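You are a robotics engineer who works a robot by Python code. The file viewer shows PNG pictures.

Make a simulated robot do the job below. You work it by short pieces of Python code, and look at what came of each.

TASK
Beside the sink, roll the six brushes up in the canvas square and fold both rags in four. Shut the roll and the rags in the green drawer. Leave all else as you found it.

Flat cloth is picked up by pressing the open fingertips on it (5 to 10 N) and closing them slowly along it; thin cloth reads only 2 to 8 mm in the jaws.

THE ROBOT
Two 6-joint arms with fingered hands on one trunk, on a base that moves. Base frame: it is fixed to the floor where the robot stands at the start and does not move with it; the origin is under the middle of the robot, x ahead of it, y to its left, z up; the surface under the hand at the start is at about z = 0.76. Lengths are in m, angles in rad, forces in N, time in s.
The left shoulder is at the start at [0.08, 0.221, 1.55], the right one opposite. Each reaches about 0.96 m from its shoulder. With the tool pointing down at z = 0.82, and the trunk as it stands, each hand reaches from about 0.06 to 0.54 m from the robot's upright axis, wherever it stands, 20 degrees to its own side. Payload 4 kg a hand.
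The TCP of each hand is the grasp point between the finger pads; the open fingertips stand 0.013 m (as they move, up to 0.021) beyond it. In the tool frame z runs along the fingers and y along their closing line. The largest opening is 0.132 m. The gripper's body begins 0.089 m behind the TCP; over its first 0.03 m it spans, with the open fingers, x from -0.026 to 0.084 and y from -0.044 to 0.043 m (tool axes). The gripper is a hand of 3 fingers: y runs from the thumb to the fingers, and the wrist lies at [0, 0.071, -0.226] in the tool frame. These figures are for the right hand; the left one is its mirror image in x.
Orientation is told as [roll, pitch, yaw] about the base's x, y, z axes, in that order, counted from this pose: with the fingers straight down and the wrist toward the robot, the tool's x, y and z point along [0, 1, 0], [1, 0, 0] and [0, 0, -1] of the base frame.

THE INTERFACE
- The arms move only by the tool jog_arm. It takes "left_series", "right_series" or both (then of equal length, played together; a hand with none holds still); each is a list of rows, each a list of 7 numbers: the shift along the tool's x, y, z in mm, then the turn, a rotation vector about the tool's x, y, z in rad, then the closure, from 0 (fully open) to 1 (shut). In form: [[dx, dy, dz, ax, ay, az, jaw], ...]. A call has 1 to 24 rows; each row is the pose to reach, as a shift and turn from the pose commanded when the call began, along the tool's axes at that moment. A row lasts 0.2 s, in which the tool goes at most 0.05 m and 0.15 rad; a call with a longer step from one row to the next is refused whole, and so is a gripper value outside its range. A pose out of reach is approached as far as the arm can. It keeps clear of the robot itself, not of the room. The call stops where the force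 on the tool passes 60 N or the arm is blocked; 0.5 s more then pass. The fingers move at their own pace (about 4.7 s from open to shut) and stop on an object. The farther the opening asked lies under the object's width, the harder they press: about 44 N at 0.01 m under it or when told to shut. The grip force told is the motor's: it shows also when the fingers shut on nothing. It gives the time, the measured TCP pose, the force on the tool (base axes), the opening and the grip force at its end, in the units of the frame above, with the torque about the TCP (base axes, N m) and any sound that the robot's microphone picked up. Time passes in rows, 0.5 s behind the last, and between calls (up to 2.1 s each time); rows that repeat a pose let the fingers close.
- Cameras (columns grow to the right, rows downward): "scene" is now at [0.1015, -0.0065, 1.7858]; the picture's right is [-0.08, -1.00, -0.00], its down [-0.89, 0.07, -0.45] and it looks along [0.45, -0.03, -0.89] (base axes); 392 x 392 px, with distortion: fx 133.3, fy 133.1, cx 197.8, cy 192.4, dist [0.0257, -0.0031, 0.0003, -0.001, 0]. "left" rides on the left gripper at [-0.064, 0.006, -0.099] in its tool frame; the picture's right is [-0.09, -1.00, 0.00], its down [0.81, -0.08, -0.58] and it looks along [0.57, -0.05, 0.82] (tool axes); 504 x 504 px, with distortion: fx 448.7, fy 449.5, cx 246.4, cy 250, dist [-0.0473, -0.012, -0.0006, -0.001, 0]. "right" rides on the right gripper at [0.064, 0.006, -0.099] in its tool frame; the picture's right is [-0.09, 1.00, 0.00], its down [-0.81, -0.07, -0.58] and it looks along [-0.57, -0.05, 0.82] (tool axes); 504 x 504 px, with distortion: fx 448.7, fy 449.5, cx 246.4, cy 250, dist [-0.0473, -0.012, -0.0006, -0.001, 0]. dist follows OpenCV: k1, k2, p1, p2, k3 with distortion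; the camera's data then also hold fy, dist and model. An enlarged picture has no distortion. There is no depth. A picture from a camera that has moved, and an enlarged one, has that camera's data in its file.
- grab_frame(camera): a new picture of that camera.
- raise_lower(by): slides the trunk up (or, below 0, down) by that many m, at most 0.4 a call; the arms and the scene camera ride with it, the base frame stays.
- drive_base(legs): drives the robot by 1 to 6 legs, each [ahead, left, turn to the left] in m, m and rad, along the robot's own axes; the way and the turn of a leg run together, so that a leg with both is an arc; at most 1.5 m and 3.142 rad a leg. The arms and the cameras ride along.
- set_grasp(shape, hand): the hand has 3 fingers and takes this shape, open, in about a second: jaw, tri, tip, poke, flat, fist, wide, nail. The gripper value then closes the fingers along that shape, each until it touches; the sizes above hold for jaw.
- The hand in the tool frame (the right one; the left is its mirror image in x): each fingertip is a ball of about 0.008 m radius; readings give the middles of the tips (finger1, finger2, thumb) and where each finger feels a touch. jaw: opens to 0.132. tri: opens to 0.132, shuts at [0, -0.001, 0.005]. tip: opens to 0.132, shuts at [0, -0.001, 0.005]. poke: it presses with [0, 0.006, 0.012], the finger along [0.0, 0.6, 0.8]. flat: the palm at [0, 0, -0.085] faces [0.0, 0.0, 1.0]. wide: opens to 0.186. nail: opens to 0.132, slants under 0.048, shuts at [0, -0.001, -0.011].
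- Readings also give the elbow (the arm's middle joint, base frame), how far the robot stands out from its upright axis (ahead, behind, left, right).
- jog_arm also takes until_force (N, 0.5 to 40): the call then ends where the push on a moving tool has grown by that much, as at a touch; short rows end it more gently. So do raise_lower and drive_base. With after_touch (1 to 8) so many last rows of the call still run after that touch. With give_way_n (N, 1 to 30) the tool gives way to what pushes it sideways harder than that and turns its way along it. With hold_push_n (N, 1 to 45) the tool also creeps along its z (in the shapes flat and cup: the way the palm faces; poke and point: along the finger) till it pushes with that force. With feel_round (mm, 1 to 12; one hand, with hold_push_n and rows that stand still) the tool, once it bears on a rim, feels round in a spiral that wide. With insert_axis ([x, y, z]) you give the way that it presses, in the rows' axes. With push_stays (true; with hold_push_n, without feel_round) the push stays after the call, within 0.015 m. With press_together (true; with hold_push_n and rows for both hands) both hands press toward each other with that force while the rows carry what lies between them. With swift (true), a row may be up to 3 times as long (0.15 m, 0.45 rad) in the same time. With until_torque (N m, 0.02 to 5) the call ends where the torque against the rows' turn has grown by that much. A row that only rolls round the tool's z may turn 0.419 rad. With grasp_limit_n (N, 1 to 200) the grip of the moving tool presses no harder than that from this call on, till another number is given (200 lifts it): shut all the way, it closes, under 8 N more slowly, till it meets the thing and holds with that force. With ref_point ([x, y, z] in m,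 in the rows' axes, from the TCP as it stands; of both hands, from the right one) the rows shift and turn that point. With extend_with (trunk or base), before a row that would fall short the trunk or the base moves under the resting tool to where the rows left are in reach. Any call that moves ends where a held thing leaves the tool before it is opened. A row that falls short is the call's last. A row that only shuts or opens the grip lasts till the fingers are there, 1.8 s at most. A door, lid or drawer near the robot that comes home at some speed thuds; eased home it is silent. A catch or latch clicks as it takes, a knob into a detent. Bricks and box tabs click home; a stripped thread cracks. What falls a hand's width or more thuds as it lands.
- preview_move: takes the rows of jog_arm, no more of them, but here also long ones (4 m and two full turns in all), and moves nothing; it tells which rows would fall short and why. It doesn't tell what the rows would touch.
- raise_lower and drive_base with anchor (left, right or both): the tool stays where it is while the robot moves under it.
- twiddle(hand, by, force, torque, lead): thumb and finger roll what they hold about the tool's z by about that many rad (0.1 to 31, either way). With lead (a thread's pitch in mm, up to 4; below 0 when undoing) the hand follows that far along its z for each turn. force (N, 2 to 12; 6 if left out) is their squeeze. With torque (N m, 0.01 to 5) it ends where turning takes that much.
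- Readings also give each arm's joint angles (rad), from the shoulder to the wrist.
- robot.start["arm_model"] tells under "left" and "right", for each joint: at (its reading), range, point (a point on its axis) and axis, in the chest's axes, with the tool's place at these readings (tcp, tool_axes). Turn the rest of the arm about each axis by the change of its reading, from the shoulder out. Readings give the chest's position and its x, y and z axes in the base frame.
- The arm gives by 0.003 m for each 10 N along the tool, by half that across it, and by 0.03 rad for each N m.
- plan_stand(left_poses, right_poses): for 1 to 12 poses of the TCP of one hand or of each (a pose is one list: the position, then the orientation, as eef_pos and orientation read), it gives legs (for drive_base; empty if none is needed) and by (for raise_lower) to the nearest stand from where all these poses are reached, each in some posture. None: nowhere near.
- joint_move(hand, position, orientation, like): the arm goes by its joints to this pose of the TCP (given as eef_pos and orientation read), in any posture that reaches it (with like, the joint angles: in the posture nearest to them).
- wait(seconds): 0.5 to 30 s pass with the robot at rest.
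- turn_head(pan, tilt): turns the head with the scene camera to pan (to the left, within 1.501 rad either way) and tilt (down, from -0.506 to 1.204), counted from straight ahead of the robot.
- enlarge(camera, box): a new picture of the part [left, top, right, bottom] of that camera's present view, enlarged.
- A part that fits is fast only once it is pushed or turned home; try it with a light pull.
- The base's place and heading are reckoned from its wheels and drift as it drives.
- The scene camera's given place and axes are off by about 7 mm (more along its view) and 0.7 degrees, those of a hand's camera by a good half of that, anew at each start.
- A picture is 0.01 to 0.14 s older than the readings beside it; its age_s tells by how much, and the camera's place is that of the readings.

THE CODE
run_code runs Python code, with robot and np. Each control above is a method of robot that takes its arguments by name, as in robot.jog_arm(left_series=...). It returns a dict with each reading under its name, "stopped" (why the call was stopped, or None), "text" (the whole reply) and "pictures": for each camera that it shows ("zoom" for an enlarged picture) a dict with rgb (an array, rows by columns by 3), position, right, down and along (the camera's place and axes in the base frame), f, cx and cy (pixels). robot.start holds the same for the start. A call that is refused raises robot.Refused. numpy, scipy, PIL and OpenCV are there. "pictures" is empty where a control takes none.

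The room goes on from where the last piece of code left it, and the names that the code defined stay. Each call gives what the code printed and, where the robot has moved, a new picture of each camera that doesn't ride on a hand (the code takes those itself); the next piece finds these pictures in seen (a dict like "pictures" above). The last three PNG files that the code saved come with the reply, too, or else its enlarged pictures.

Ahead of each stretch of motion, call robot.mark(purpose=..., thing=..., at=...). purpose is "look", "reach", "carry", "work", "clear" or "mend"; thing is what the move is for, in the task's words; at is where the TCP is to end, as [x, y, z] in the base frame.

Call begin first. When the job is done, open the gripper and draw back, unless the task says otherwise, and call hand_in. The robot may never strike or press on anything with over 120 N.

Request:
begin()

```text
The code runs in /workdir/runs/start0.
time: 0.0
left_eef_pos: [0.4031, 0.103, 0.8395]
left_orientation: [0.0, 0.0, 0.002]
left_ft_force: [0.0, 0.0, 0.0]
left_wrist_torque: [0.0, 0.0, 0.0]
left_width: 0.1318
left_gripper_force: 0.1
left_shape: jaw
left_fingertips: [[-0.0126, 0.0741, 0.0047], [0.012, 0.0742, 0.0063], [-0.0001, -0.0753, 0.0039]]
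left_joint angles: [-0.291, 0.124, 0.0, 1.211, 0.204, -2.002, 0.314]
left_elbow: [0.161, 0.197, 1.183]
right_eef_pos: [0.5495, -0.4001, 0.9213]
right_orientation: [0.002, 0.002, 0.0]
right_ft_force: [0.0, 0.0, 0.0]
right_wrist_torque: [0.0, 0.0, 0.0]
right_width: 0.1318
right_gripper_force: 0.1
right_shape: jaw
right_fingertips: [[0.0121, 0.0739, 0.005], [-0.0125, 0.0738, 0.0044], [0.0009, -0.0744, 0.0043]]
right_joint angles: [0.321, 0.593, 0.0, 0.757, -0.227, -2.014, -0.349]
right_elbow: [0.309, -0.297, 1.26]
trunk travel left (down, up): [-0.802, 0.038]
robot x, y, heading: [0.0004, -0.0011, 0.002]
stands out: [0.68, 0.29, 0.31, 0.45]
chest position: [0.0041, -0.0011, 1.5499]
chest axes: [[1.0, 0.0, -0.0026], [0.0, 1.0, 0.0007], [0.0026, -0.0007, 1.0]]
head pan, tilt: [-0.077, 1.096]
at 0 s; pictures: scene
```

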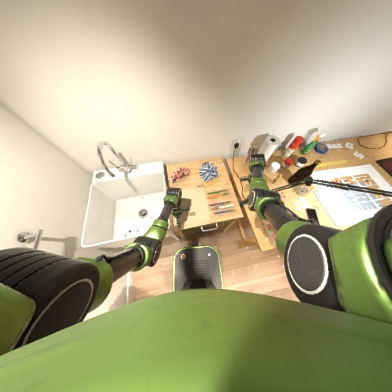

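```python
from PIL import Image
import json
print({k:(v if k not in('pictures',) else None) for k,v in robot.start.items() if k!='text'})
z=robot.enlarge(camera='scene',box=[150,145,260,255])
print({k:v for k,v in z['pictures']['zoom'].items() if k!='rgb'}, z['pictures']['zoom']['rgb'].shape)
Image.fromarray(z['pictures']['zoom']['rgb']).save('a.png')
for c in ['left','right']:
    r=robot.grab_frame(camera=c)
    Image.fromarray(r['pictures'][c]['rgb']).save(c+'.png')
    print({k:v for k,v in r['pictures'][c].items() if k!='rgb'})
```

```text
{'stopped': None, 'time': 0.0, 'left_eef_pos': [0.4031, 0.103, 0.8395], 'left_orientation': [0.0, 0.0, 0.002], 'left_ft_force': [0.0, 0.0, 0.0], 'left_wrist_torque': [0.0, 0.0, 0.0], 'left_width': 0.1318, 'left_gripper_force': 0.1, 'left_shape': 'jaw', 'left_fingertips': [[-0.0126, 0.0741, 0.0047], [0.012, 0.0742, 0.0063], [-0.0001, -0.0753, 0.0039]], 'left_joint angles': [-0.291, 0.124, 0.0, 1.211, 0.204, -2.002, 0.314], 'left_elbow': [0.161, 0.197, 1.183], 'right_eef_pos': [0.5495, -0.4001, 0.9213], 'right_orientation': [0.002, 0.002, 0.0], 'right_ft_force': [0.0, 0.0, 0.0], 'right_wrist_torque': [0.0, 0.0, 0.0], 'right_width': 0.1318, 'right_gripper_force': 0.1, 'right_shape': 'jaw', 'right_fingertips': [[0.0121, 0.0739, 0.005], [-0.0125, 0.0738, 0.0044], [0.0009, -0.0744, 0.0043]], 'right_joint angles': [0.321, 0.593, 0.0, 0.757, -0.227, -2.014, -0.349], 'right_elbow': [0.309, -0.297, 1.26], 'trunk travel left (down, up)': [-0.802, 0.038], 'robot x, y, heading': [0.0004, -0.0011, 0.002], 'stands out': [0.68, 0.29, 0.31, 0.45], 'chest position': [0.0041, -0.0011, 1.5499], 'chest axes': [[1.0, 0.0, -0.0026], [0.0, 1.0, 0.0007], [0.0026, -0.0007, 1.0]], 'head pan, tilt': [-0.077, 1.096], 'pictures': None, 'arm_model': {'left': {'at':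 [-0.29077, 0.12479, 0.0, 1.21196, 0.2049, -2.00277, 0.31398], 'range': [[-1.8675, 1.8675], [-1.15192, 2.16421], [0.0, 0.0], [0.03491, 2.56563], [-2.86234, 2.86234], [-2.00713, 2.00713], [-3.00197, 3.00197]], 'point': [[0.0757, 0.2221, 0.1038], [0.0759, 0.222, 0.0002], [0.0896, 0.2179, -0.1114], [0.1577, 0.1975, -0.367], [0.2514, 0.1695, -0.429], [0.4682, 0.1046, -0.4823], [0.4235, 0.1045, -0.5362]], 'axis': [[-0.0026, 0.0007, 1.0], [-0.2867, -0.958, 0.0], [0.0, 0.0, 0.0], [-0.2867, -0.958, 0.0], [-0.9325, 0.2791, 0.2294], [-0.236, -0.9514, 0.198], [0.6387, 0.0017, 0.7694]], 'slides': [False, False, False, False, False, False, False], 'tcp': [0.3987, 0.1043, -0.7083], 'tool_axes': [[-0.0017, 1.0, -0.0008], [1.0, 0.0017, 0.0053], [0.0053, -0.0008, -1.0]]}, 'right': {'at': [0.32079, 0.59324, 0.0, 0.75817, -0.22637, -2.01341, -0.34854], 'range': [[-1.8675, 1.8675], [-1.15192, 2.16421], [0.0, 0.0], [0.03491, 2.56563], [-2.86234, 2.86234], [-2.00713, 2.00713], [-3.00197, 3.00197]], 'point': [[0.0757, -0.2196, 0.1041], [0.0759, -0.2197, 0.0005], [0.1359, -0.2396, -0.0926], [0.3055, -0.2959, -0.2885], [0.3992, -0.327, -0.3491], [0.6147, -0.3986, -0.3991], [0.5699, -0.3987, -0.4529]], 'axis': [[0.0026, -0.0007, -1.0], [-0.3153, -0.949, -0.0001], [0.0, 0.0, 0.0], [-0.3153, -0.949, -0.0001], [0.9268, -0.3079, -0.215], [-0.2615, -0.94, 0.219], [-0.6406, -0.0008, -0.7679]], 'slides': [False, False, False, False, False, False, False], 'tcp': [0.5447, -0.3988, -0.6249], 'tool_axes': [[-0.0008, 1.0, -0.0003], [1.0, 0.0008, 0.0029], [0.0029, -0.0003, -1.0]]}}}
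{'position': array([ 0.1015, -0.0065,  1.7858]), 'right': array([-7.660e-02, -9.971e-01, -5.000e-04]), 'down': array([-0.8883,  0.0685, -0.4541]), 'along': array([ 0.4528, -0.0343, -0.8909]), 'f': 476.6, 'cx': 170.3, 'cy': 169.1, 'age_s': 0.025} (392, 392, 3)
{'position': array([0.4096, 0.039 , 0.9391]), 'right': array([-9.956e-01, -9.380e-02,  6.000e-04]), 'down': array([-0.0764,  0.8146,  0.5749]), 'along': array([-0.0543,  0.5723, -0.8183]), 'f': 448.7, 'cx': 246.4, 'cy': 250.0, 'fy': 449.5, 'dist': array([-0.0473, -0.012 , -0.0006, -0.001 ,  0.    ]), 'model': 'radial', 'age_s': 0.041}
{'position': array([ 0.5553, -0.3359,  1.0202]), 'right': array([ 0.9957, -0.0926, -0.0027]), 'down': array([-0.0741, -0.8147,  0.5752]), 'along': array([-0.0555, -0.5725, -0.818 ]), 'f': 448.7, 'cx': 246.4, 'cy': 250.0, 'fy': 449.5, 'dist': array([-0.0473, -0.012 , -0.0006, -0.001 ,  0.    ]), 'model': 'radial', 'age_s': 0.041}
at 0 s; pictures: a.png, left.png, right.png
```

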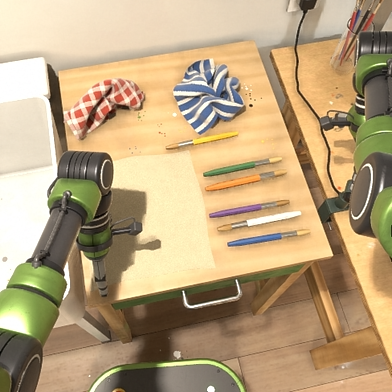

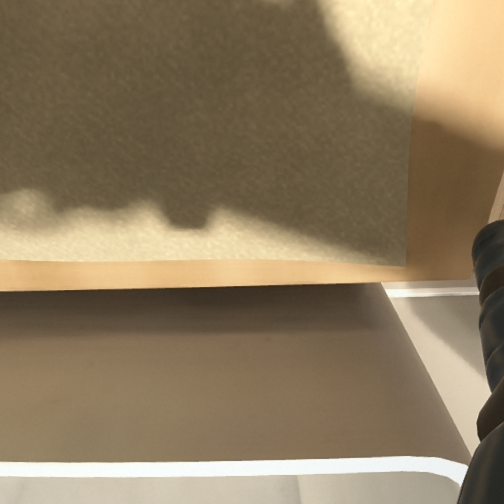

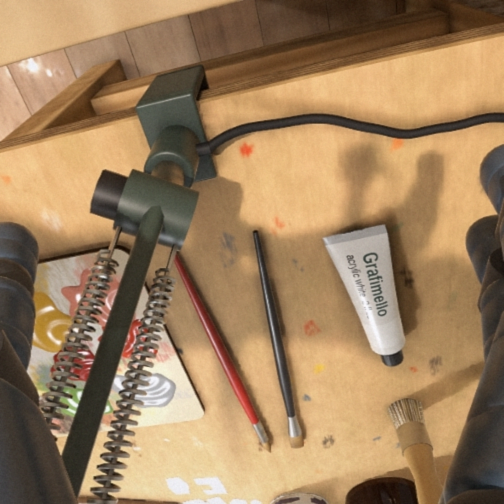

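```python
import cv2
def zoom(box,name,cam='scene',scale=2):
    z=robot.enlarge(camera=cam,box=box)['pictures']['zoom']
    im=Image.fromarray(z['rgb']); im=im.resize((im.width*scale,im.height*scale),Image.LANCZOS); im.save(name)
    return z
Z1=zoom([165,150,235,220],'a.png',scale=3)
Z2=zoom([180,175,250,245],'b.png',scale=3)
Z3=zoom([130,120,330,320],'c.png',scale=3)
for z in (Z1,Z2,Z3): print({k:v for k,v in z.items() if k!='rgb'})
```

```text
{'position': array([ 0.1015, -0.0065,  1.7858]), 'right': array([-7.660e-02, -9.971e-01, -5.000e-04]), 'down': array([-0.8883,  0.0685, -0.4541]), 'along': array([ 0.4528, -0.0343, -0.8909]), 'f': 746.8, 'cx': 183.5, 'cy': 237.2, 'age_s': 0.025}
{'position': array([ 0.1015, -0.0065,  1.7858]), 'right': array([-7.660e-02, -9.971e-01, -5.000e-04]), 'down': array([-0.8883,  0.0685, -0.4541]), 'along': array([ 0.4528, -0.0343, -0.8909]), 'f': 747.7, 'cx': 99.7, 'cy': 97.7, 'age_s': 0.025}
{'position': array([ 0.1015, -0.0065,  1.7858]), 'right': array([-7.660e-02, -9.971e-01, -5.000e-04]), 'down': array([-0.8883,  0.0685, -0.4541]), 'along': array([ 0.4528, -0.0343, -0.8909]), 'f': 265.2, 'cx': 133.7, 'cy': 143.0, 'age_s': 0.025}
at 0 s; pictures: a.png, b.png, c.png
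```

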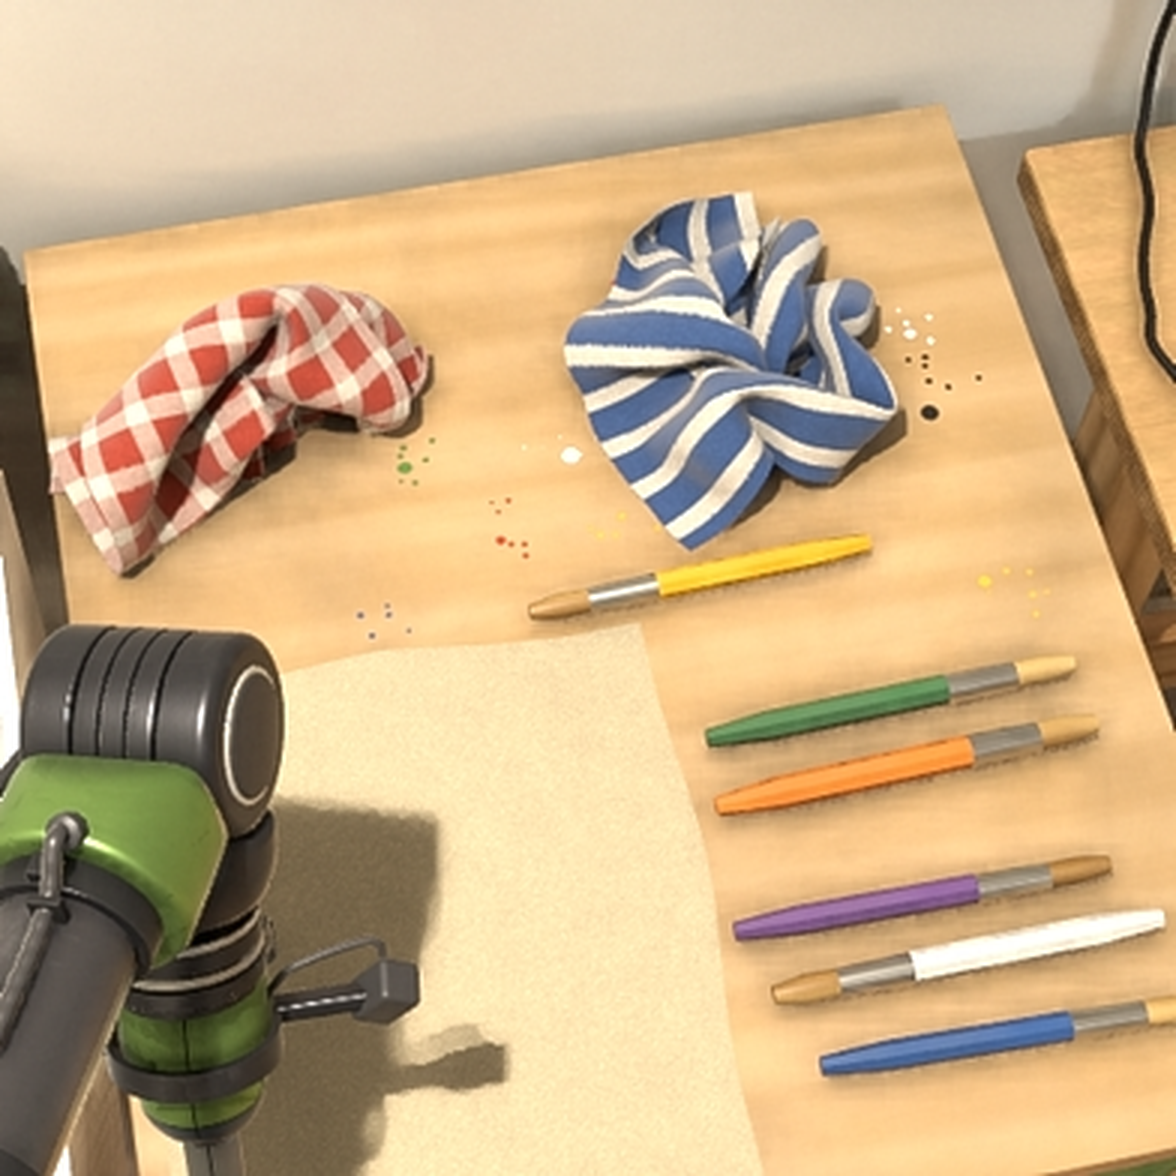

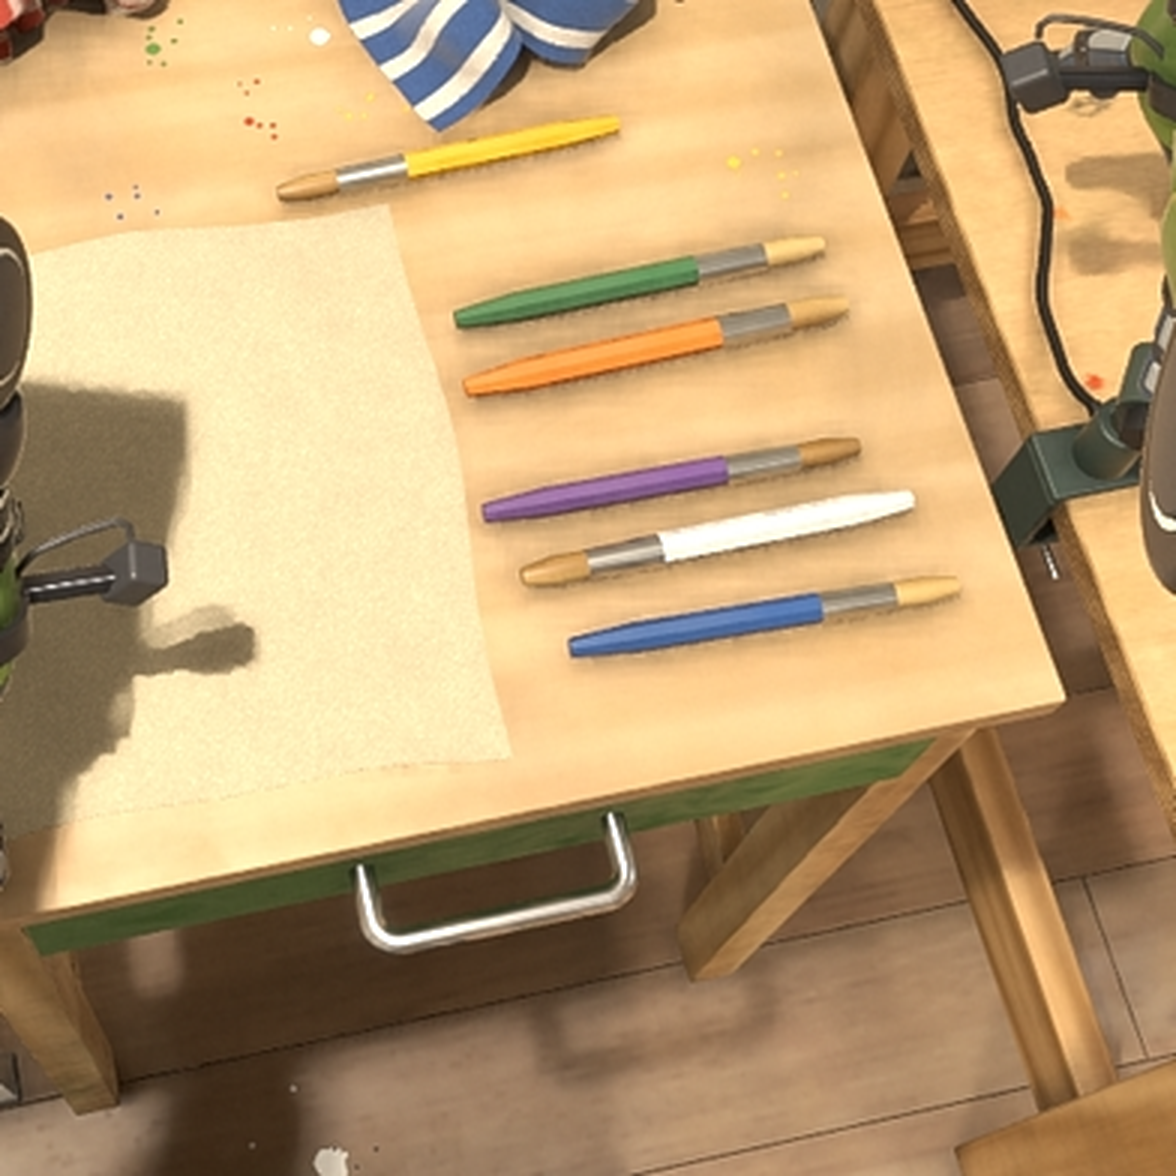

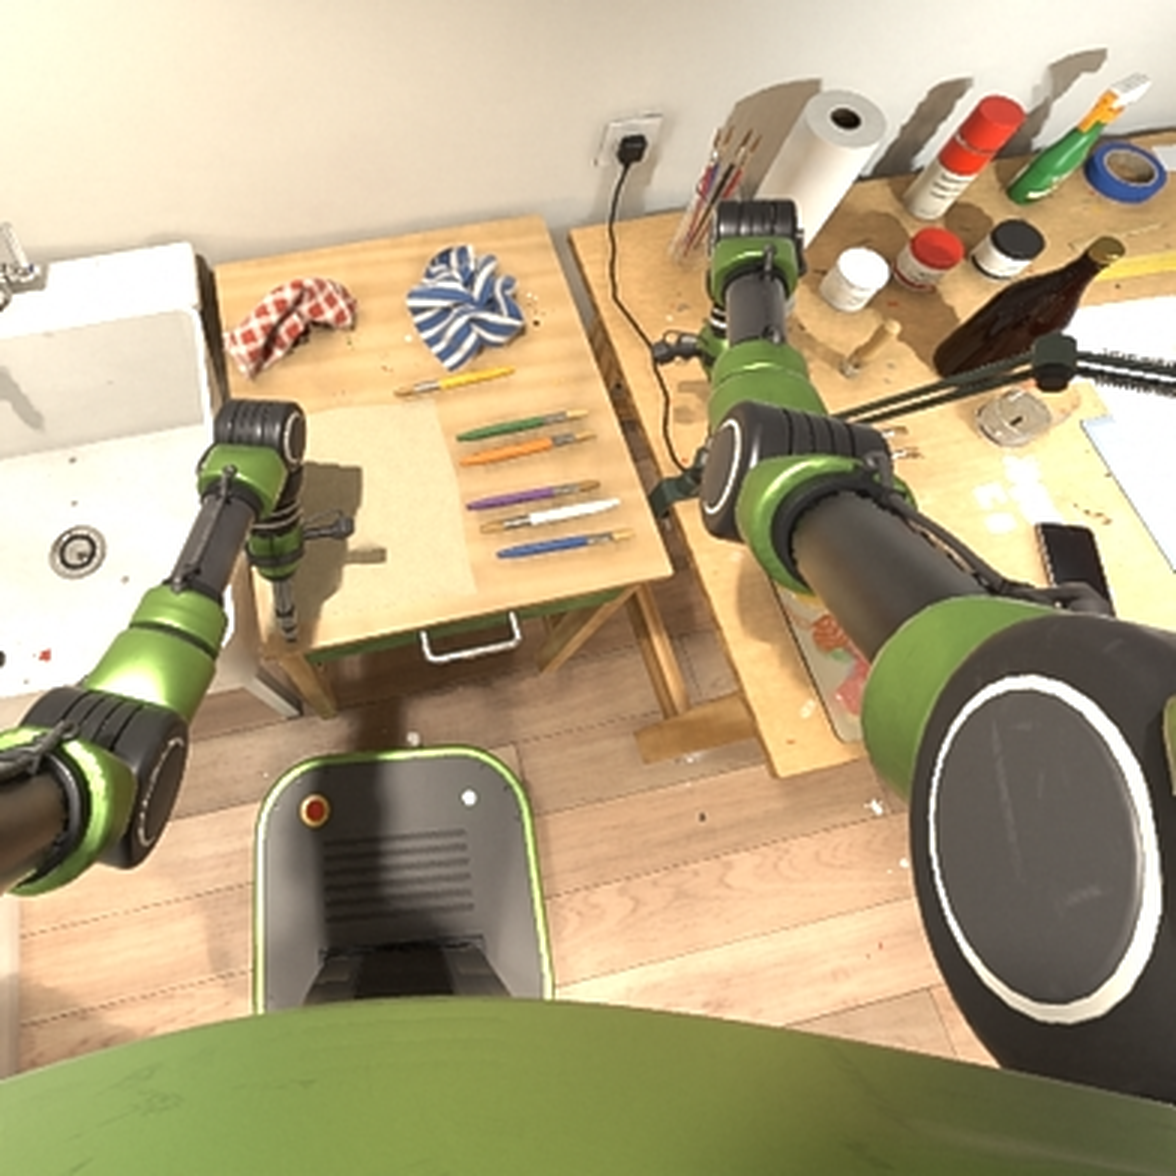

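```python
from scipy.spatial.transform import Rotation as Rot
from PIL import ImageDraw
def proj(p,P):
    P=np.asarray(P,float); d=P-p['position']
    x=d@p['right']; y=d@p['down']; z=d@p['along']
    x=x/z; y=y/z
    if 'dist' in p and p['dist'] is not None:
        k1,k2,p1,p2,k3=p['dist']; r2=x*x+y*y
        f=1+k1*r2+k2*r2**2+k3*r2**3
        x,y=x*f+2*p1*x*y+p2*(r2+2*x*x), y*f+p1*(r2+2*y*y)+2*p2*x*y
    return np.stack([p['f']*x+p['cx'],p.get('fy',p['f'])*y+p['cy']],-1)
def ray(p,u,v):
    if 'dist' in p and p['dist'] is not None:
        K=np.array([[p['f'],0,p['cx']],[0,p.get('fy',p['f']),p['cy']],[0,0,1]])
        x,y=cv2.undistortPoints(np.array([[[u,v]]],float),K,np.array(p['dist']))[0,0]
    else: x,y=(u-p['cx'])/p['f'],(v-p['cy'])/p['f']
    d=x*p['right']+y*p['down']+p['along']; return d/np.linalg.norm(d)
def bp(p,u,v,z=0.76):
    d=ray(p,u,v); return p['position']+d*(z-p['position'][2])/d[2]
def tri(obs):
    A=np.zeros((3,3));b=np.zeros(3)
    for p,u,v in obs:
        d=ray(p,u,v);M=np.eye(3)-np.outer(d,d);A+=M;b+=M@p['position']
    X=np.linalg.solve(A,b)
    return X,[np.round(proj(p,X)-[u,v],1) for p,u,v in obs]
def ortho(ps,name,xr=(0.28,0.9),yr=(-0.35,0.25),z=0.76,res=0.0005,grid=0.05,pts=None):
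    if isinstance(ps,dict): ps=[ps]
    xs=np.arange(xr[1],xr[0],-res); ys=np.arange(yr[1],yr[0],-res)
    X,Y=np.meshgrid(xs,ys,indexing='ij'); P=np.stack([X,Y,np.full_like(X,z)],-1)
    out=np.zeros(X.shape+(3,),np.uint8)
    for p in ps:
        uv=proj(p,P).astype(np.float32)
        im=cv2.remap(p['rgb'],uv[...,0],uv[...,1],cv2.INTER_CUBIC)
        h,w=p['rgb'].shape[:2]
        d=(P-p['position']); zz=d@p['along']; rr=np.hypot(d@p['right'],d@p['down'])/np.maximum(zz,1e-6)
        m=(uv[...,0]>=0)&(uv[...,0]<=w-1)&(uv[...,1]>=0)&(uv[...,1]<=h-1)&(zz>0)&(rr<(2.5 if h==392 else 1.0))
        out[m]=im[m]
    im=Image.fromarray(out); d=ImageDraw.Draw(im,'RGBA')
    if grid:
        for x in np.arange(np.ceil(xr[0]/grid)*grid,xr[1],grid):
            r=(xr[1]-x)/res; d.line([(0,r),(im.width,r)],fill=(0,0,0,60)); d.text((2,r-11),'%.2f'%x,fill=(255,0,0,255))
        for y in np.arange(np.ceil(yr[0]/grid)*grid,yr[1],grid):
            c=(yr[1]-y)/res; d.line([(c,0),(c,im.height)],fill=(0,0,0,60)); d.text((c+2,2),'%.2f'%y,fill=(255,0,0,255))
    if pts is not None:
        for q in pts:
            c=(yr[1]-q[1])/res; r=(xr[1]-q[0])/res; d.ellipse([c-4,r-4,c+4,r+4],outline=(255,0,255,255),width=2)
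    im.save(name); return out
Z0=z=robot.enlarge(camera='scene',box=[150,145,260,255])['pictures']['zoom']
Z4=robot.enlarge(camera='scene',box=[160,180,225,245])['pictures']['zoom']
ortho([Z0,Z4,Z1,Z2],'a.png',xr=(0.28,0.9),yr=(-0.37,0.25))
L0=robot.grab_frame(camera='left')['pictures']['left']
ortho([L0],'b.png',xr=(0.28,0.9),yr=(-0.37,0.25))
```

```text
at 0 s; pictures: a.png, b.png
```

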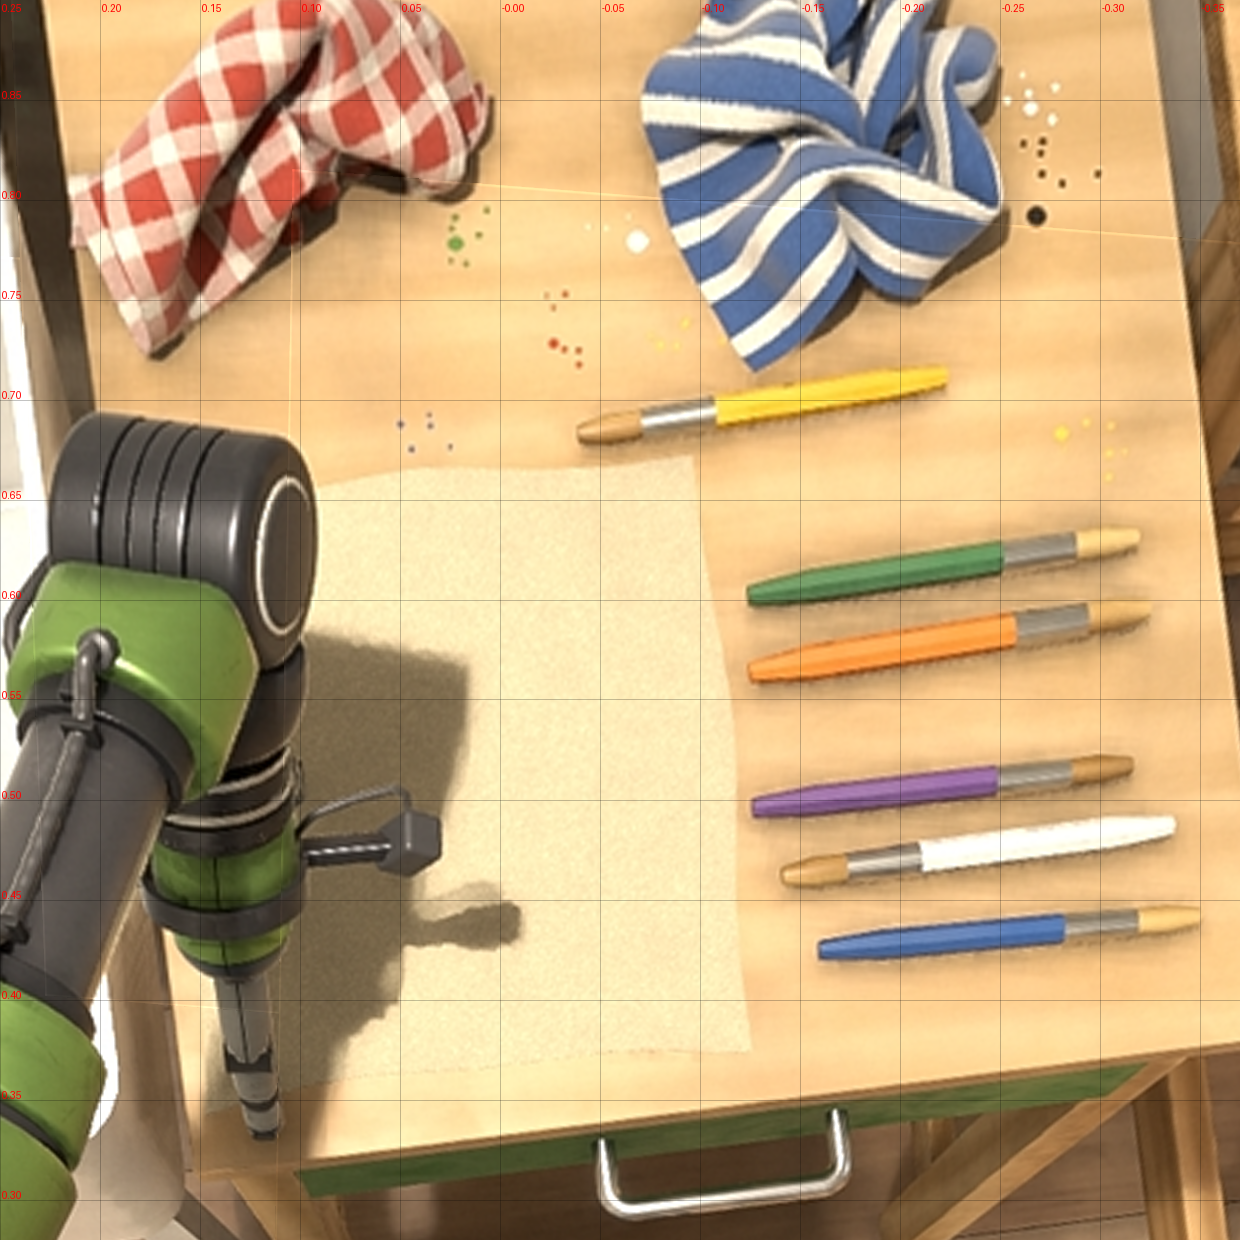

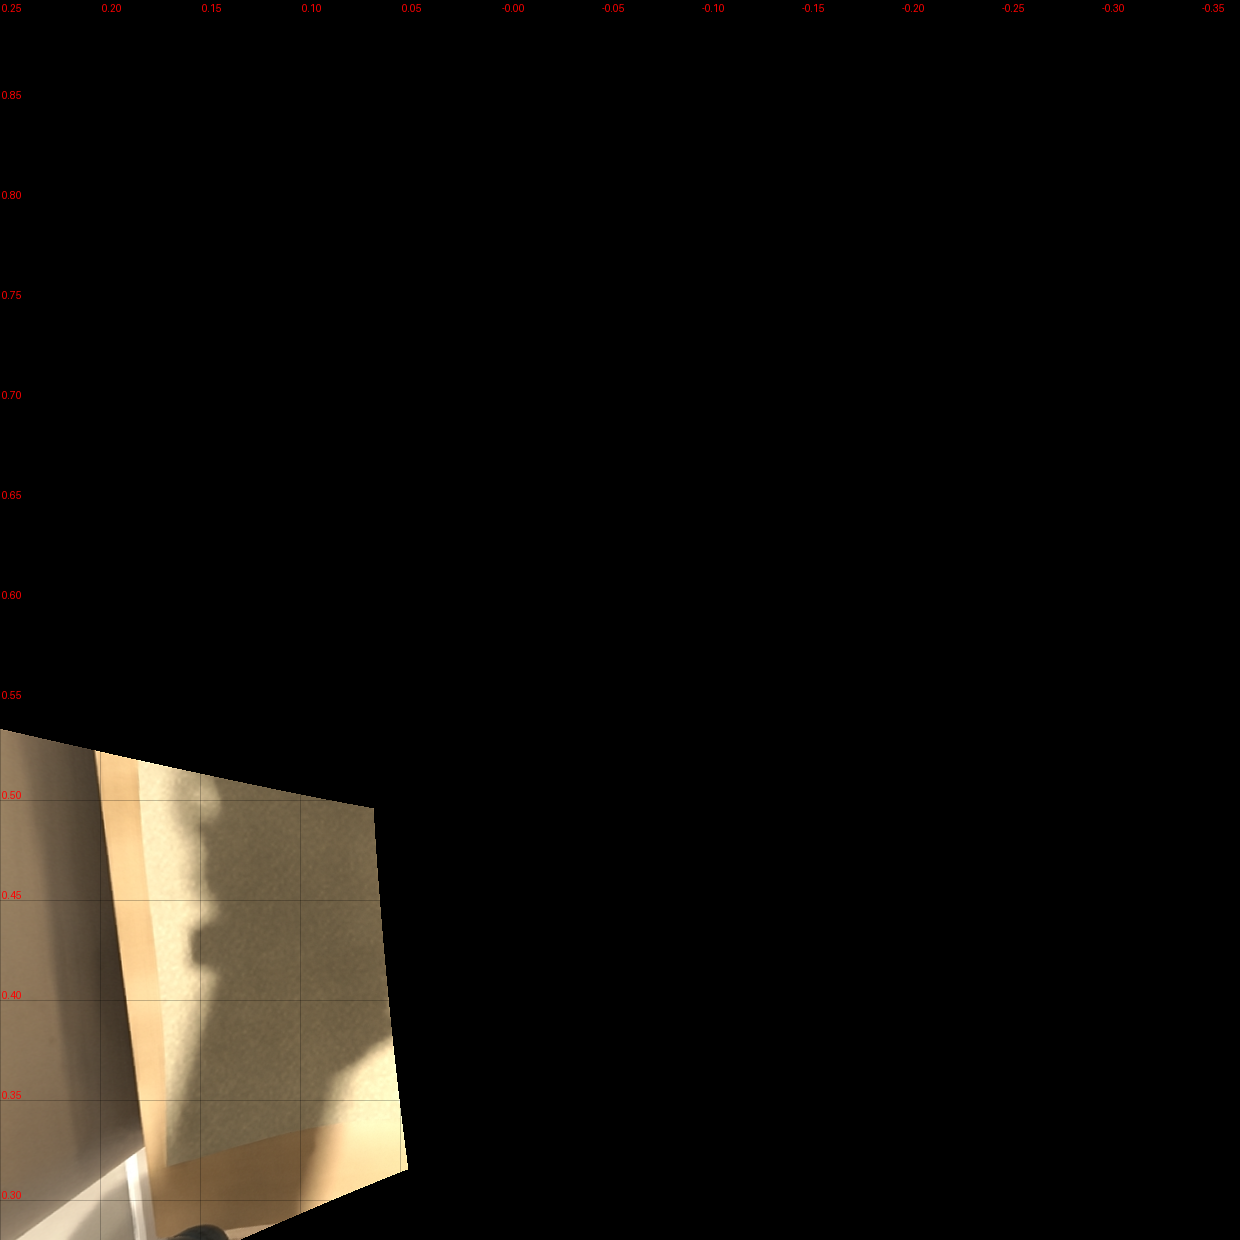

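```python
ortho([Z3,Z0,Z4,Z1,Z2],'a.png',xr=(0.2,1.1),yr=(-0.55,0.35),res=0.00075)
Z5=zoom([165,160,200,195],'b.png',scale=3)
Z6=zoom([190,152,225,187],'c.png',scale=3)
```

```text
at 0 s; pictures: a.png, b.png, c.png
```

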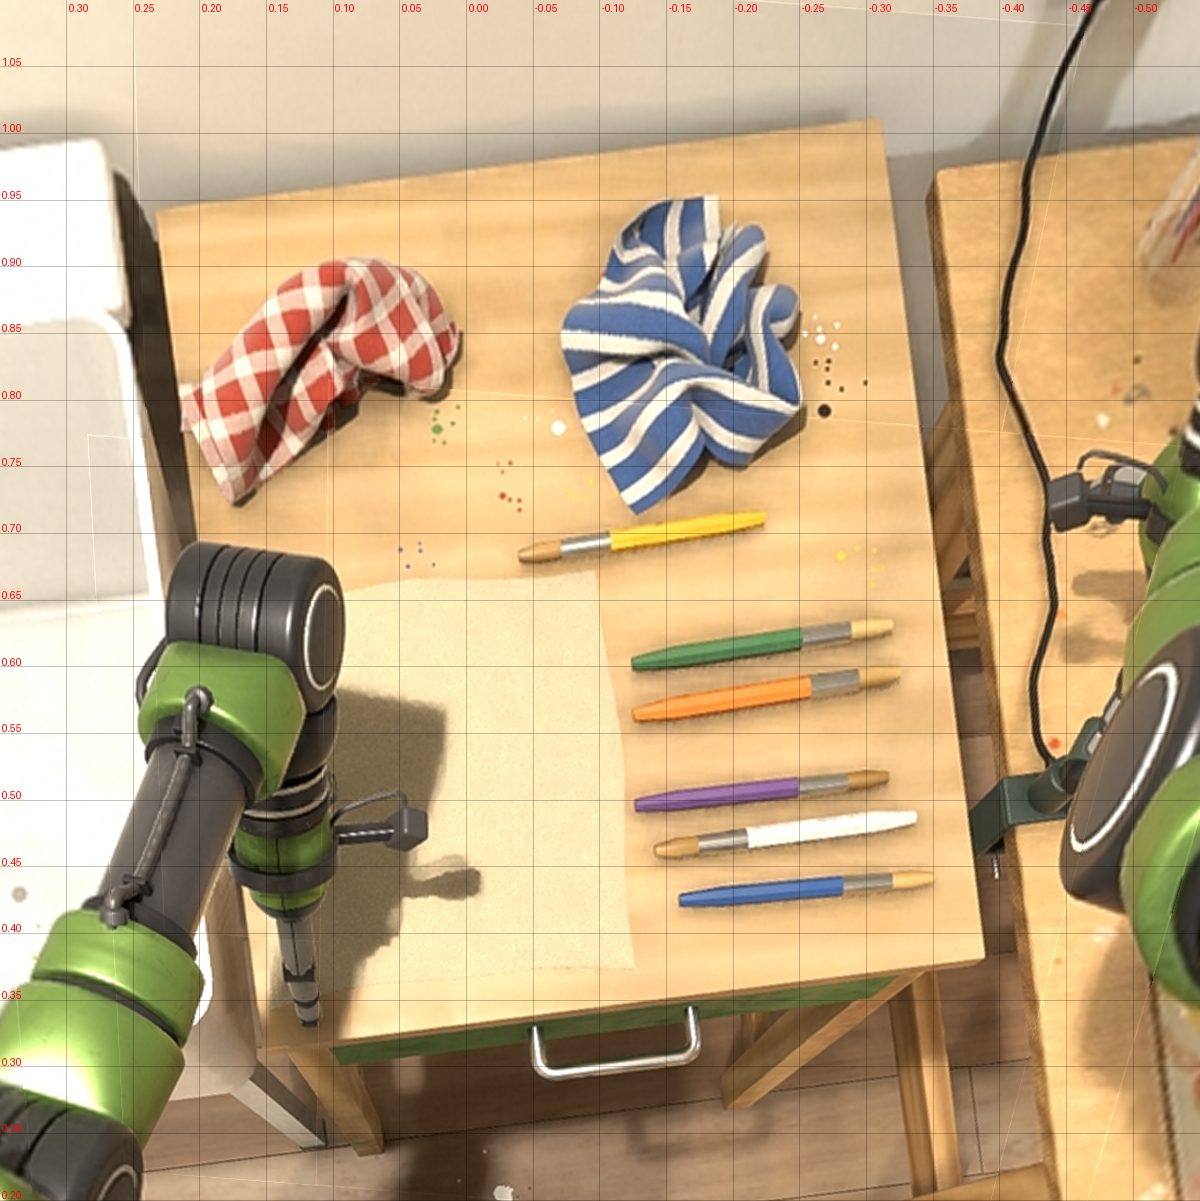

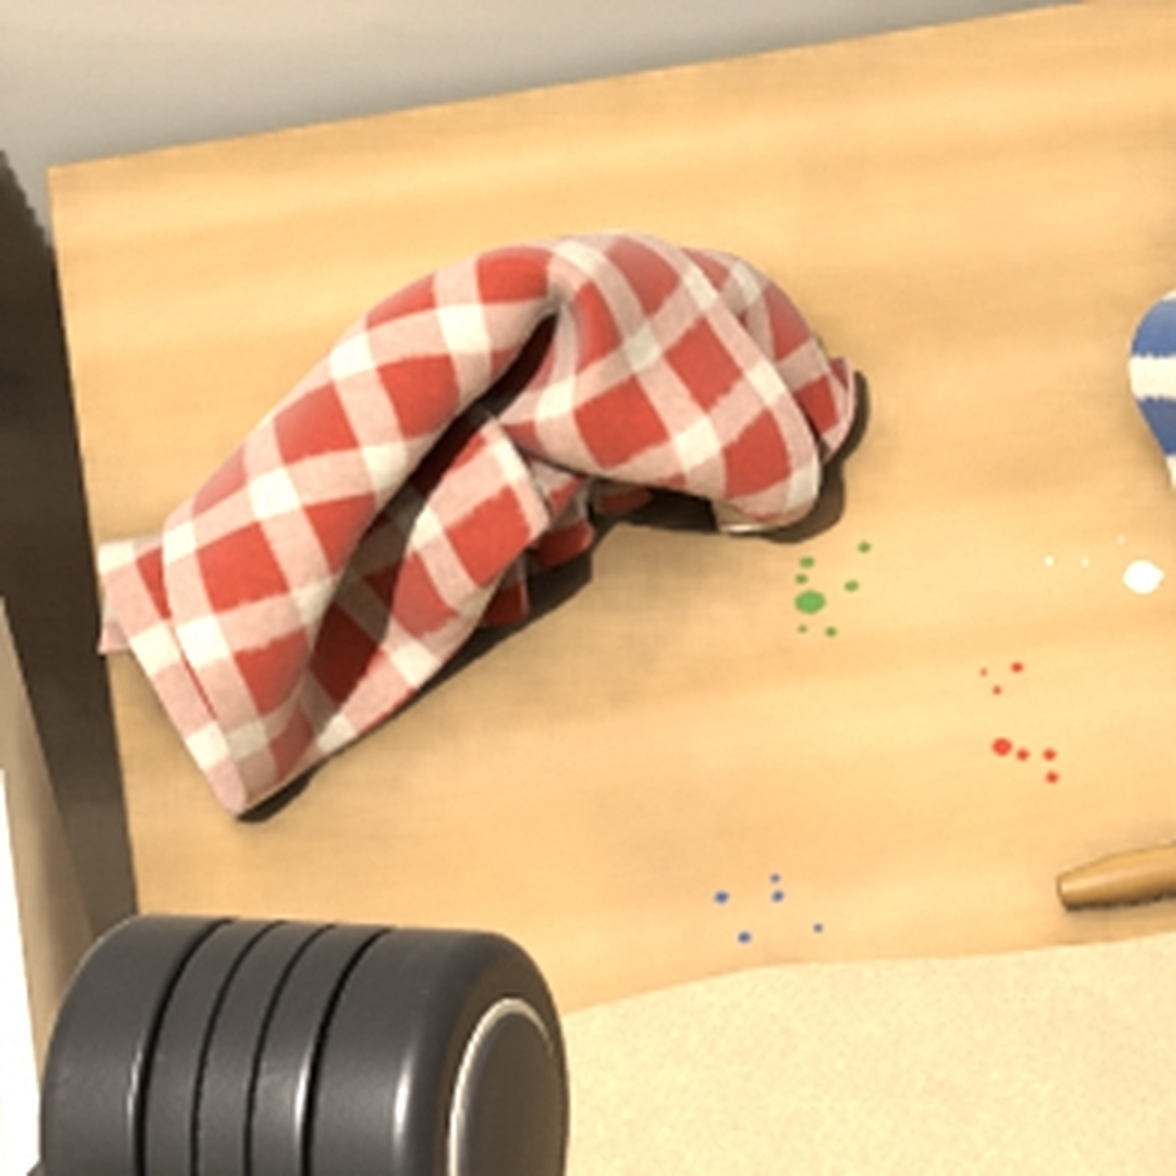

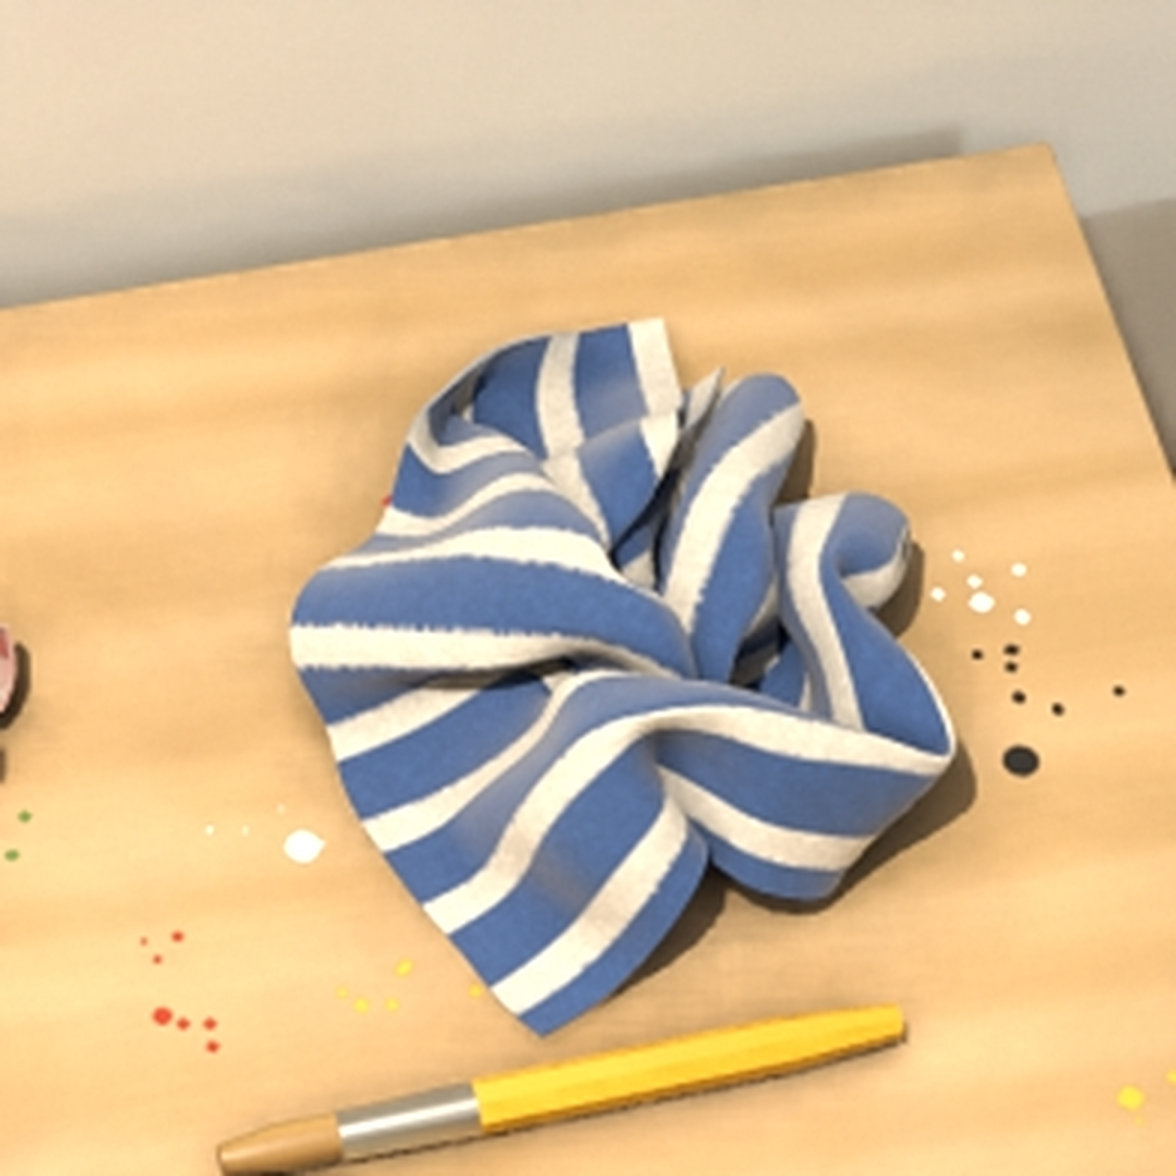

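```python
import os
print(os.cpu_count())
for nm,(u,v) in {'baseFL':(260,810),'baseFR':(535,800),'baseF':(400,750),'baseL':(254,1000),'baseR':(553,990),'col1':(320,950),'col2':(490,935)}.items():
    print(nm,[np.round(bp(Z3,u/3,v/3,z)[:2],3).tolist() for z in (0.2,0.3,0.4)])
for nm,(u,v) in {'legL':(335,716),'legR':(545,672),'trestle1':(640,760),'trestle2':(635,732),'sinkleg':(298,716)}.items():
    print(nm,np.round(bp(Z3,u/3,v/3,0),3))
AM=robot.start['arm_model']
R0=np.array([[0,1,0],[1,0,0],[0,0,-1]],float).T
def rpy2R(o): return Rot.from_euler('xyz',o).as_matrix()@R0
def R2rpy(R): return Rot.from_matrix(R@R0.T).as_euler('xyz')
def fk(h,q,full=False):
    m=AM[h]; R=np.eye(3); t=np.zeros(3); pts=[];axs=[]
    for i in range(7):
        a=np.array(m['axis'][i]); p=np.array(m['point'][i])
        pts.append(R@p+t); axs.append(R@a)
        if np.linalg.norm(a)<0.5: continue
        a=a/np.linalg.norm(a); th=q[i]-m['at'][i]
        K=np.array([[0,-a[2],a[1]],[a[2],0,-a[0]],[-a[1],a[0],0]])
        Ri=np.eye(3)+np.sin(th)*K+(1-np.cos(th))*K@K
        t=R@(p-Ri@p)+t; R=R@Ri
    P=R@np.array(m['tcp'])+t; T=R@np.array(m['tool_axes']).T
    return (P,T,np.array(pts),np.array(axs)) if full else (P,T)
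def ik(h,P,T,q0,it=60):
    q=np.array(q0,float); rg=np.array(AM[h]['range'])
    for k in range(it):
        p,t,pts,axs=fk(h,q,True)
        e=np.r_[P-p,0.3*Rot.from_matrix(T@t.T).as_rotvec()]
        if np.linalg.norm(e)<2e-4: break
        J=np.r_[np.cross(axs,p-pts).T,0.3*axs.T]
        dq=J.T@np.linalg.solve(J@J.T+1e-4*np.eye(6),e)
        m=np.abs(dq).max()
        if m>0.4: dq*=0.4/m
        q=np.clip(q+dq,rg[:,0],rg[:,1])
    return q,np.linalg.norm(e)
for h in AM:
    p,t,pts,axs=fk(h,AM[h]['at'],True)
    print(h,np.linalg.norm(pts[3]-pts[1]),np.linalg.norm(pts[5]-pts[3]), t.T@(pts[5]-p), t.T@axs[6])
```

```text
2
baseFL [[0.16, 0.244], [0.156, 0.229], [0.153, 0.213]]
baseFR [[0.138, -0.251], [0.136, -0.236], [0.134, -0.22]]
baseF [[0.241, -0.014], [0.232, -0.014], [0.223, -0.013]]
baseL [[-0.121, 0.253], [-0.107, 0.237], [-0.093, 0.22]]
baseR [[-0.145, -0.237], [-0.129, -0.223], [-0.114, -0.208]]
col1 [[-0.06, 0.143], [-0.05, 0.134], [-0.04, 0.124]]
col2 [[-0.061, -0.144], [-0.051, -0.135], [-0.04, -0.126]]
legL [0.336 0.118 0.   ]
legR [ 0.392 -0.342  0.   ]
trestle1 [ 0.201 -0.511  0.   ]
trestle2 [ 0.256 -0.512  0.   ]
sinkleg [0.342 0.196 0.   ]
left 0.3769977851393824 0.34399818313473696 [ 1.0500000e-06  7.0698310e-02 -2.2563189e-01] [-1.3100000e-06  6.4278071e-01 -7.6601625e-01]
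right 0.3768867203816022 0.34407018179435434 [ 7.6260000e-05  7.0654980e-02 -2.2559706e-01] [-5.7150000e-05 -6.4282755e-01  7.6604250e-01]
at 0 s; pictures: none, as the robot has not moved
```

```python
def aik(h,P,T):
    """all closed-form-ish solutions (chest frame), refined numerically"""
    s=1 if h=='left' else -1
    W=P+T@np.array([0,0.0707,-0.2256]); S=np.array(AM[h]['point'][1]); d=W-S
    az=np.arctan2(d[1],d[0]); r=np.hypot(d[0],d[1]); L=np.linalg.norm(d); a,b=0.377,0.344
    if L>a+b-0.001: return []
    el=np.pi-np.arccos(np.clip((a*a+b*b-L*L)/(2*a*b),-1,1))
    sh=np.arctan2(r,-d[2])-np.arccos(np.clip((a*a+L*L-b*b)/(2*a*L),-1,1))
    q=np.array([s*az,sh+OFF[h][0],0,el+OFF[h][1],0,0,0.])
    p,t,pts,axs=fk(h,q,True)
    # wrist: axes a5,a6,a7 at zero (a7 parallel or antiparallel a5)
    e1=axs[4]/np.linalg.norm(axs[4]); e2=axs[5]-e1*(e1@axs[5]); e2/=np.linalg.norm(e2); B=np.c_[e1,e2,np.cross(e1,e2)]
    D=B.T@(T@t.T)@B
    sg=np.sign(axs[6]@e1)
    x1,y,x2=Rot.from_matrix(D).as_euler('XYX')
    out=[]; wr=lambda x:(x+np.pi)%(2*np.pi)-np.pi
    for c in ((x1,y,x2),(wr(x1+np.pi),-y,wr(x2+np.pi))):
        qq=q.copy(); qq[4:]=c[0],c[1],sg*c[2]; out.append(qq)
    return out
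OFF={}
for h in AM:
    q=np.array(AM[h]['at']); p,t,pts,axs=fk(h,q,True)
    u=pts[3]-pts[1]; f=pts[5]-pts[3]
    sh=np.arctan2(np.hypot(*u[:2]),-u[2]); el=np.arccos(u@f/np.linalg.norm(u)/np.linalg.norm(f))
    OFF[h]=(q[1]-sh,q[3]-el); print(OFF[h], np.round(aik(h,p,t),3), q)
def margin(h,q):
    rg=np.array(AM[h]['range']); m=np.minimum(q-rg[:,0],rg[:,1]-q); m[2]=9; return m.min()
import warnings; warnings.filterwarnings('ignore')
def rmap(h,yaw,pitch,zs,z=0.772):
    print(h,'yaw',yaw,'pitch',pitch,'shoulder',zs)
    T=Rot.from_euler('y',np.radians(pitch)).as_matrix()@rpy2R([0,0,np.radians(yaw)])
    for x in np.arange(0.85,0.24,-0.05):
        s='%.2f '%x
        for y in np.arange(0.25,-0.36,-0.05):
            so=aik(h,np.array([x,y,z-zs]),T); c='.'
            for q in so:
                if margin(h,q)>0.0: c=('P' if q[6]>0 else 'N') if q[5]<0 else ('f' if c=='.' else c)
            s+=c+' '
        print(s)
for zs in (1.4,1.3):
    for yaw in (0,-90,180): rmap('right',yaw,0,zs)
```

```text
(np.float64(-0.10369339344234184), np.float64(0.2114392860081835)) [[-0.291  0.125  0.     1.212 -2.937  2.003 -2.828]
 [-0.291  0.125  0.     1.212  0.205 -2.003  0.314]] [-0.29077  0.12479  0.       1.21196  0.2049  -2.00277  0.31398]
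(np.float64(-0.1037019508817536), np.float64(0.2115717763850049)) [[ 0.321  0.593  0.     0.758  2.915  2.014  2.793]
 [ 0.321  0.593  0.     0.758 -0.226 -2.014 -0.348]] [ 0.32079  0.59324  0.       0.75817 -0.22637 -2.01341 -0.34854]
right yaw 0 pitch 0 shoulder 1.4
0.85 . . . . . . . . . . . . . 
0.80 . . . . . . . . . . . . . 
0.75 . . . . . . . . . . . . . 
0.70 . . . . . . . . . . . . . 
0.65 . . . . . . . . . . . . . 
0.60 . . . . . . . . . P N . . 
0.55 . . . . . P P . . . . . . 
0.50 . . . P P . . . . . . . . 
0.45 . . P P . . . . . . . . . 
0.40 . P P . . . . . . . . . . 
0.35 P P P . . . . . . . . . . 
0.30 P P P . . . . . . . . . . 
0.25 P P P P . . . . . . . . . 
right yaw -90 pitch 0 shoulder 1.4
0.85 . . . . . . . . . . . . . 
0.80 . . . . . . . . . . . . . 
0.75 . . . . . . . . . . . . . 
0.70 . . . . . . . . . . . . . 
0.65 . . . . . P P P P P P P . 
0.60 . . . P P P P P P P P P P 
0.55 . P P P P P P P P P P P P 
0.50 P P P P P P P P P P P P P 
0.45 P P P P P P P P P P P P P 
0.40 P P P P P P P P P P P P P 
0.35 P P P P P P P P P P P P P 
0.30 P P P P P P P P P P P P . 
0.25 P P P P P P P P P P P P . 
right yaw 180 pitch 0 shoulder 1.4
0.85 . . . . . . . . . . . . . 
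0.80 . . . . . . . . . . . . . 
0.75 . . . . . . . . . . . . . 
0.70 . . . . . N N N N . . P P 
0.65 . . . N N N N N N . . P P 
0.60 . . N N N N N N N . . P P 
0.55 . N N N N N N N N . . P P 
0.50 N N N N N N N N N . . P P 
0.45 N N N N N N N N N . . P P 
0.40 N N N N N N N N N . P P P 
0.35 N N N N N N N N N . P P P 
0.30 N N N N N N N N N N P P P 
0.25 N N N N N N N N N N P P P 
right yaw 0 pitch 0 shoulder 1.3
0.85 . . . . . . . . . . . . . 
0.80 . . . . . . . . . . . . . 
0.75 . . . . . . . . . . . . . 
0.70 . . . . . . . . . . . . . 
0.65 . . . . . . . . . . . . . 
0.60 . . . . P . . . . . . . . 
0.55 . . . . . . . . . . . . . 
0.50 . P . . . . . . . . . . . 
0.45 P . . . . . . . . . . . . 
0.40 P . . . . . . . . . . . . 
0.35 . . . . . . . . . . . . . 
0.30 . . . . . . . . . . . . . 
0.25 . . . . . . . . . . . . . 
right yaw -90 pitch 0 shoulder 1.3
0.85 . . . . . . . . . . . . . 
0.80 . . . . . . . . . . . . . 
0.75 . . . . . . . . . . . . . 
0.70 . . . . . P P P P P P P . 
0.65 . . P P P P P P P P P P P 
0.60 . P P P P P P P P P P P P 
0.55 P P P P P P P P P P P P P 
0.50 P P P P P P P P P P P P . 
0.45 P P P P P P P P P P P . . 
0.40 P P P P P P P P P P . . . 
0.35 P P P P P P P P P P . . . 
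0.30 P P P P P P P P P P . . . 
0.25 P P P P P P P P P P . . . 
right yaw 180 pitch 0 shoulder 1.3
0.85 . . . . . . . . . . . . . 
0.80 . . . . . . . . . . . . . 
0.75 . . . . . N N N N . . P P 
0.70 . . . N N N N N N . . P P 
0.65 . . N N N N N N N . . P P 
0.60 N N N N N N N N N . . P P 
0.55 N N N N N N N N N . . P P 
0.50 N N N N N N N N N . . P P 
0.45 N N N N N N N N N . . P P 
0.40 N N N N N N N N N . . P P 
0.35 N N N N N N N N N . P P P 
0.30 N N N N N N N N N N P P P 
0.25 N N N N N N N N N N P P P
at 0 s; pictures: none, as the robot has not moved
```

```python
Rr0=robot.grab_frame(camera='right')['pictures']['right']
Z7=zoom([225,160,305,240],'a.png',scale=3)
Z8=zoom([140,190,200,250],'b.png',scale=3)
Image.fromarray(L0['rgb']).resize((1008,1008),Image.LANCZOS).save('c.png')
for z in (0.72,0.74,0.76): print('clamp top corner',z,np.round(bp(Rr0,200,66,z),3),np.round(bp(Z2,1030/3,432/3,z),3))
for z in (0.8,0.85,0.9): print('lamp hinge',z,np.round(bp(Rr0,160,208,z),3),'arm',np.round(bp(Rr0,75,470,z+0.05),3))
for z in (0.78,0.8,0.82,0.85,0.88): print('sink rim',z,np.round(bp(L0,250,465,z),3),np.round(bp(L0,460,475,z),3))
```

```text
clamp top corner 0.72 [ 0.519 -0.4    0.72 ] [ 0.534 -0.418  0.72 ]
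clamp top corner 0.74 [ 0.521 -0.396  0.74 ] [ 0.526 -0.41   0.74 ]
clamp top corner 0.76 [ 0.524 -0.392  0.76 ] [ 0.518 -0.403  0.76 ]
lamp hinge 0.8 [ 0.495 -0.457  0.8  ] arm [ 0.401 -0.639  0.85 ]
lamp hinge 0.85 [ 0.508 -0.429  0.85 ] arm [ 0.446 -0.55   0.9  ]
lamp hinge 0.9 [ 0.522 -0.402  0.9  ] arm [ 0.492 -0.461  0.95 ]
sink rim 0.78 [0.38  0.324 0.78 ] [0.232 0.328 0.78 ]
sink rim 0.8 [0.384 0.288 0.8  ] [0.254 0.291 0.8  ]
sink rim 0.82 [0.388 0.252 0.82 ] [0.277 0.255 0.82 ]
sink rim 0.85 [0.393 0.198 0.85 ] [0.31  0.201 0.85 ]
sink rim 0.88 [0.399 0.145 0.88 ] [0.344 0.146 0.88 ]
at 0 s; pictures: a.png, b.png, c.png
```

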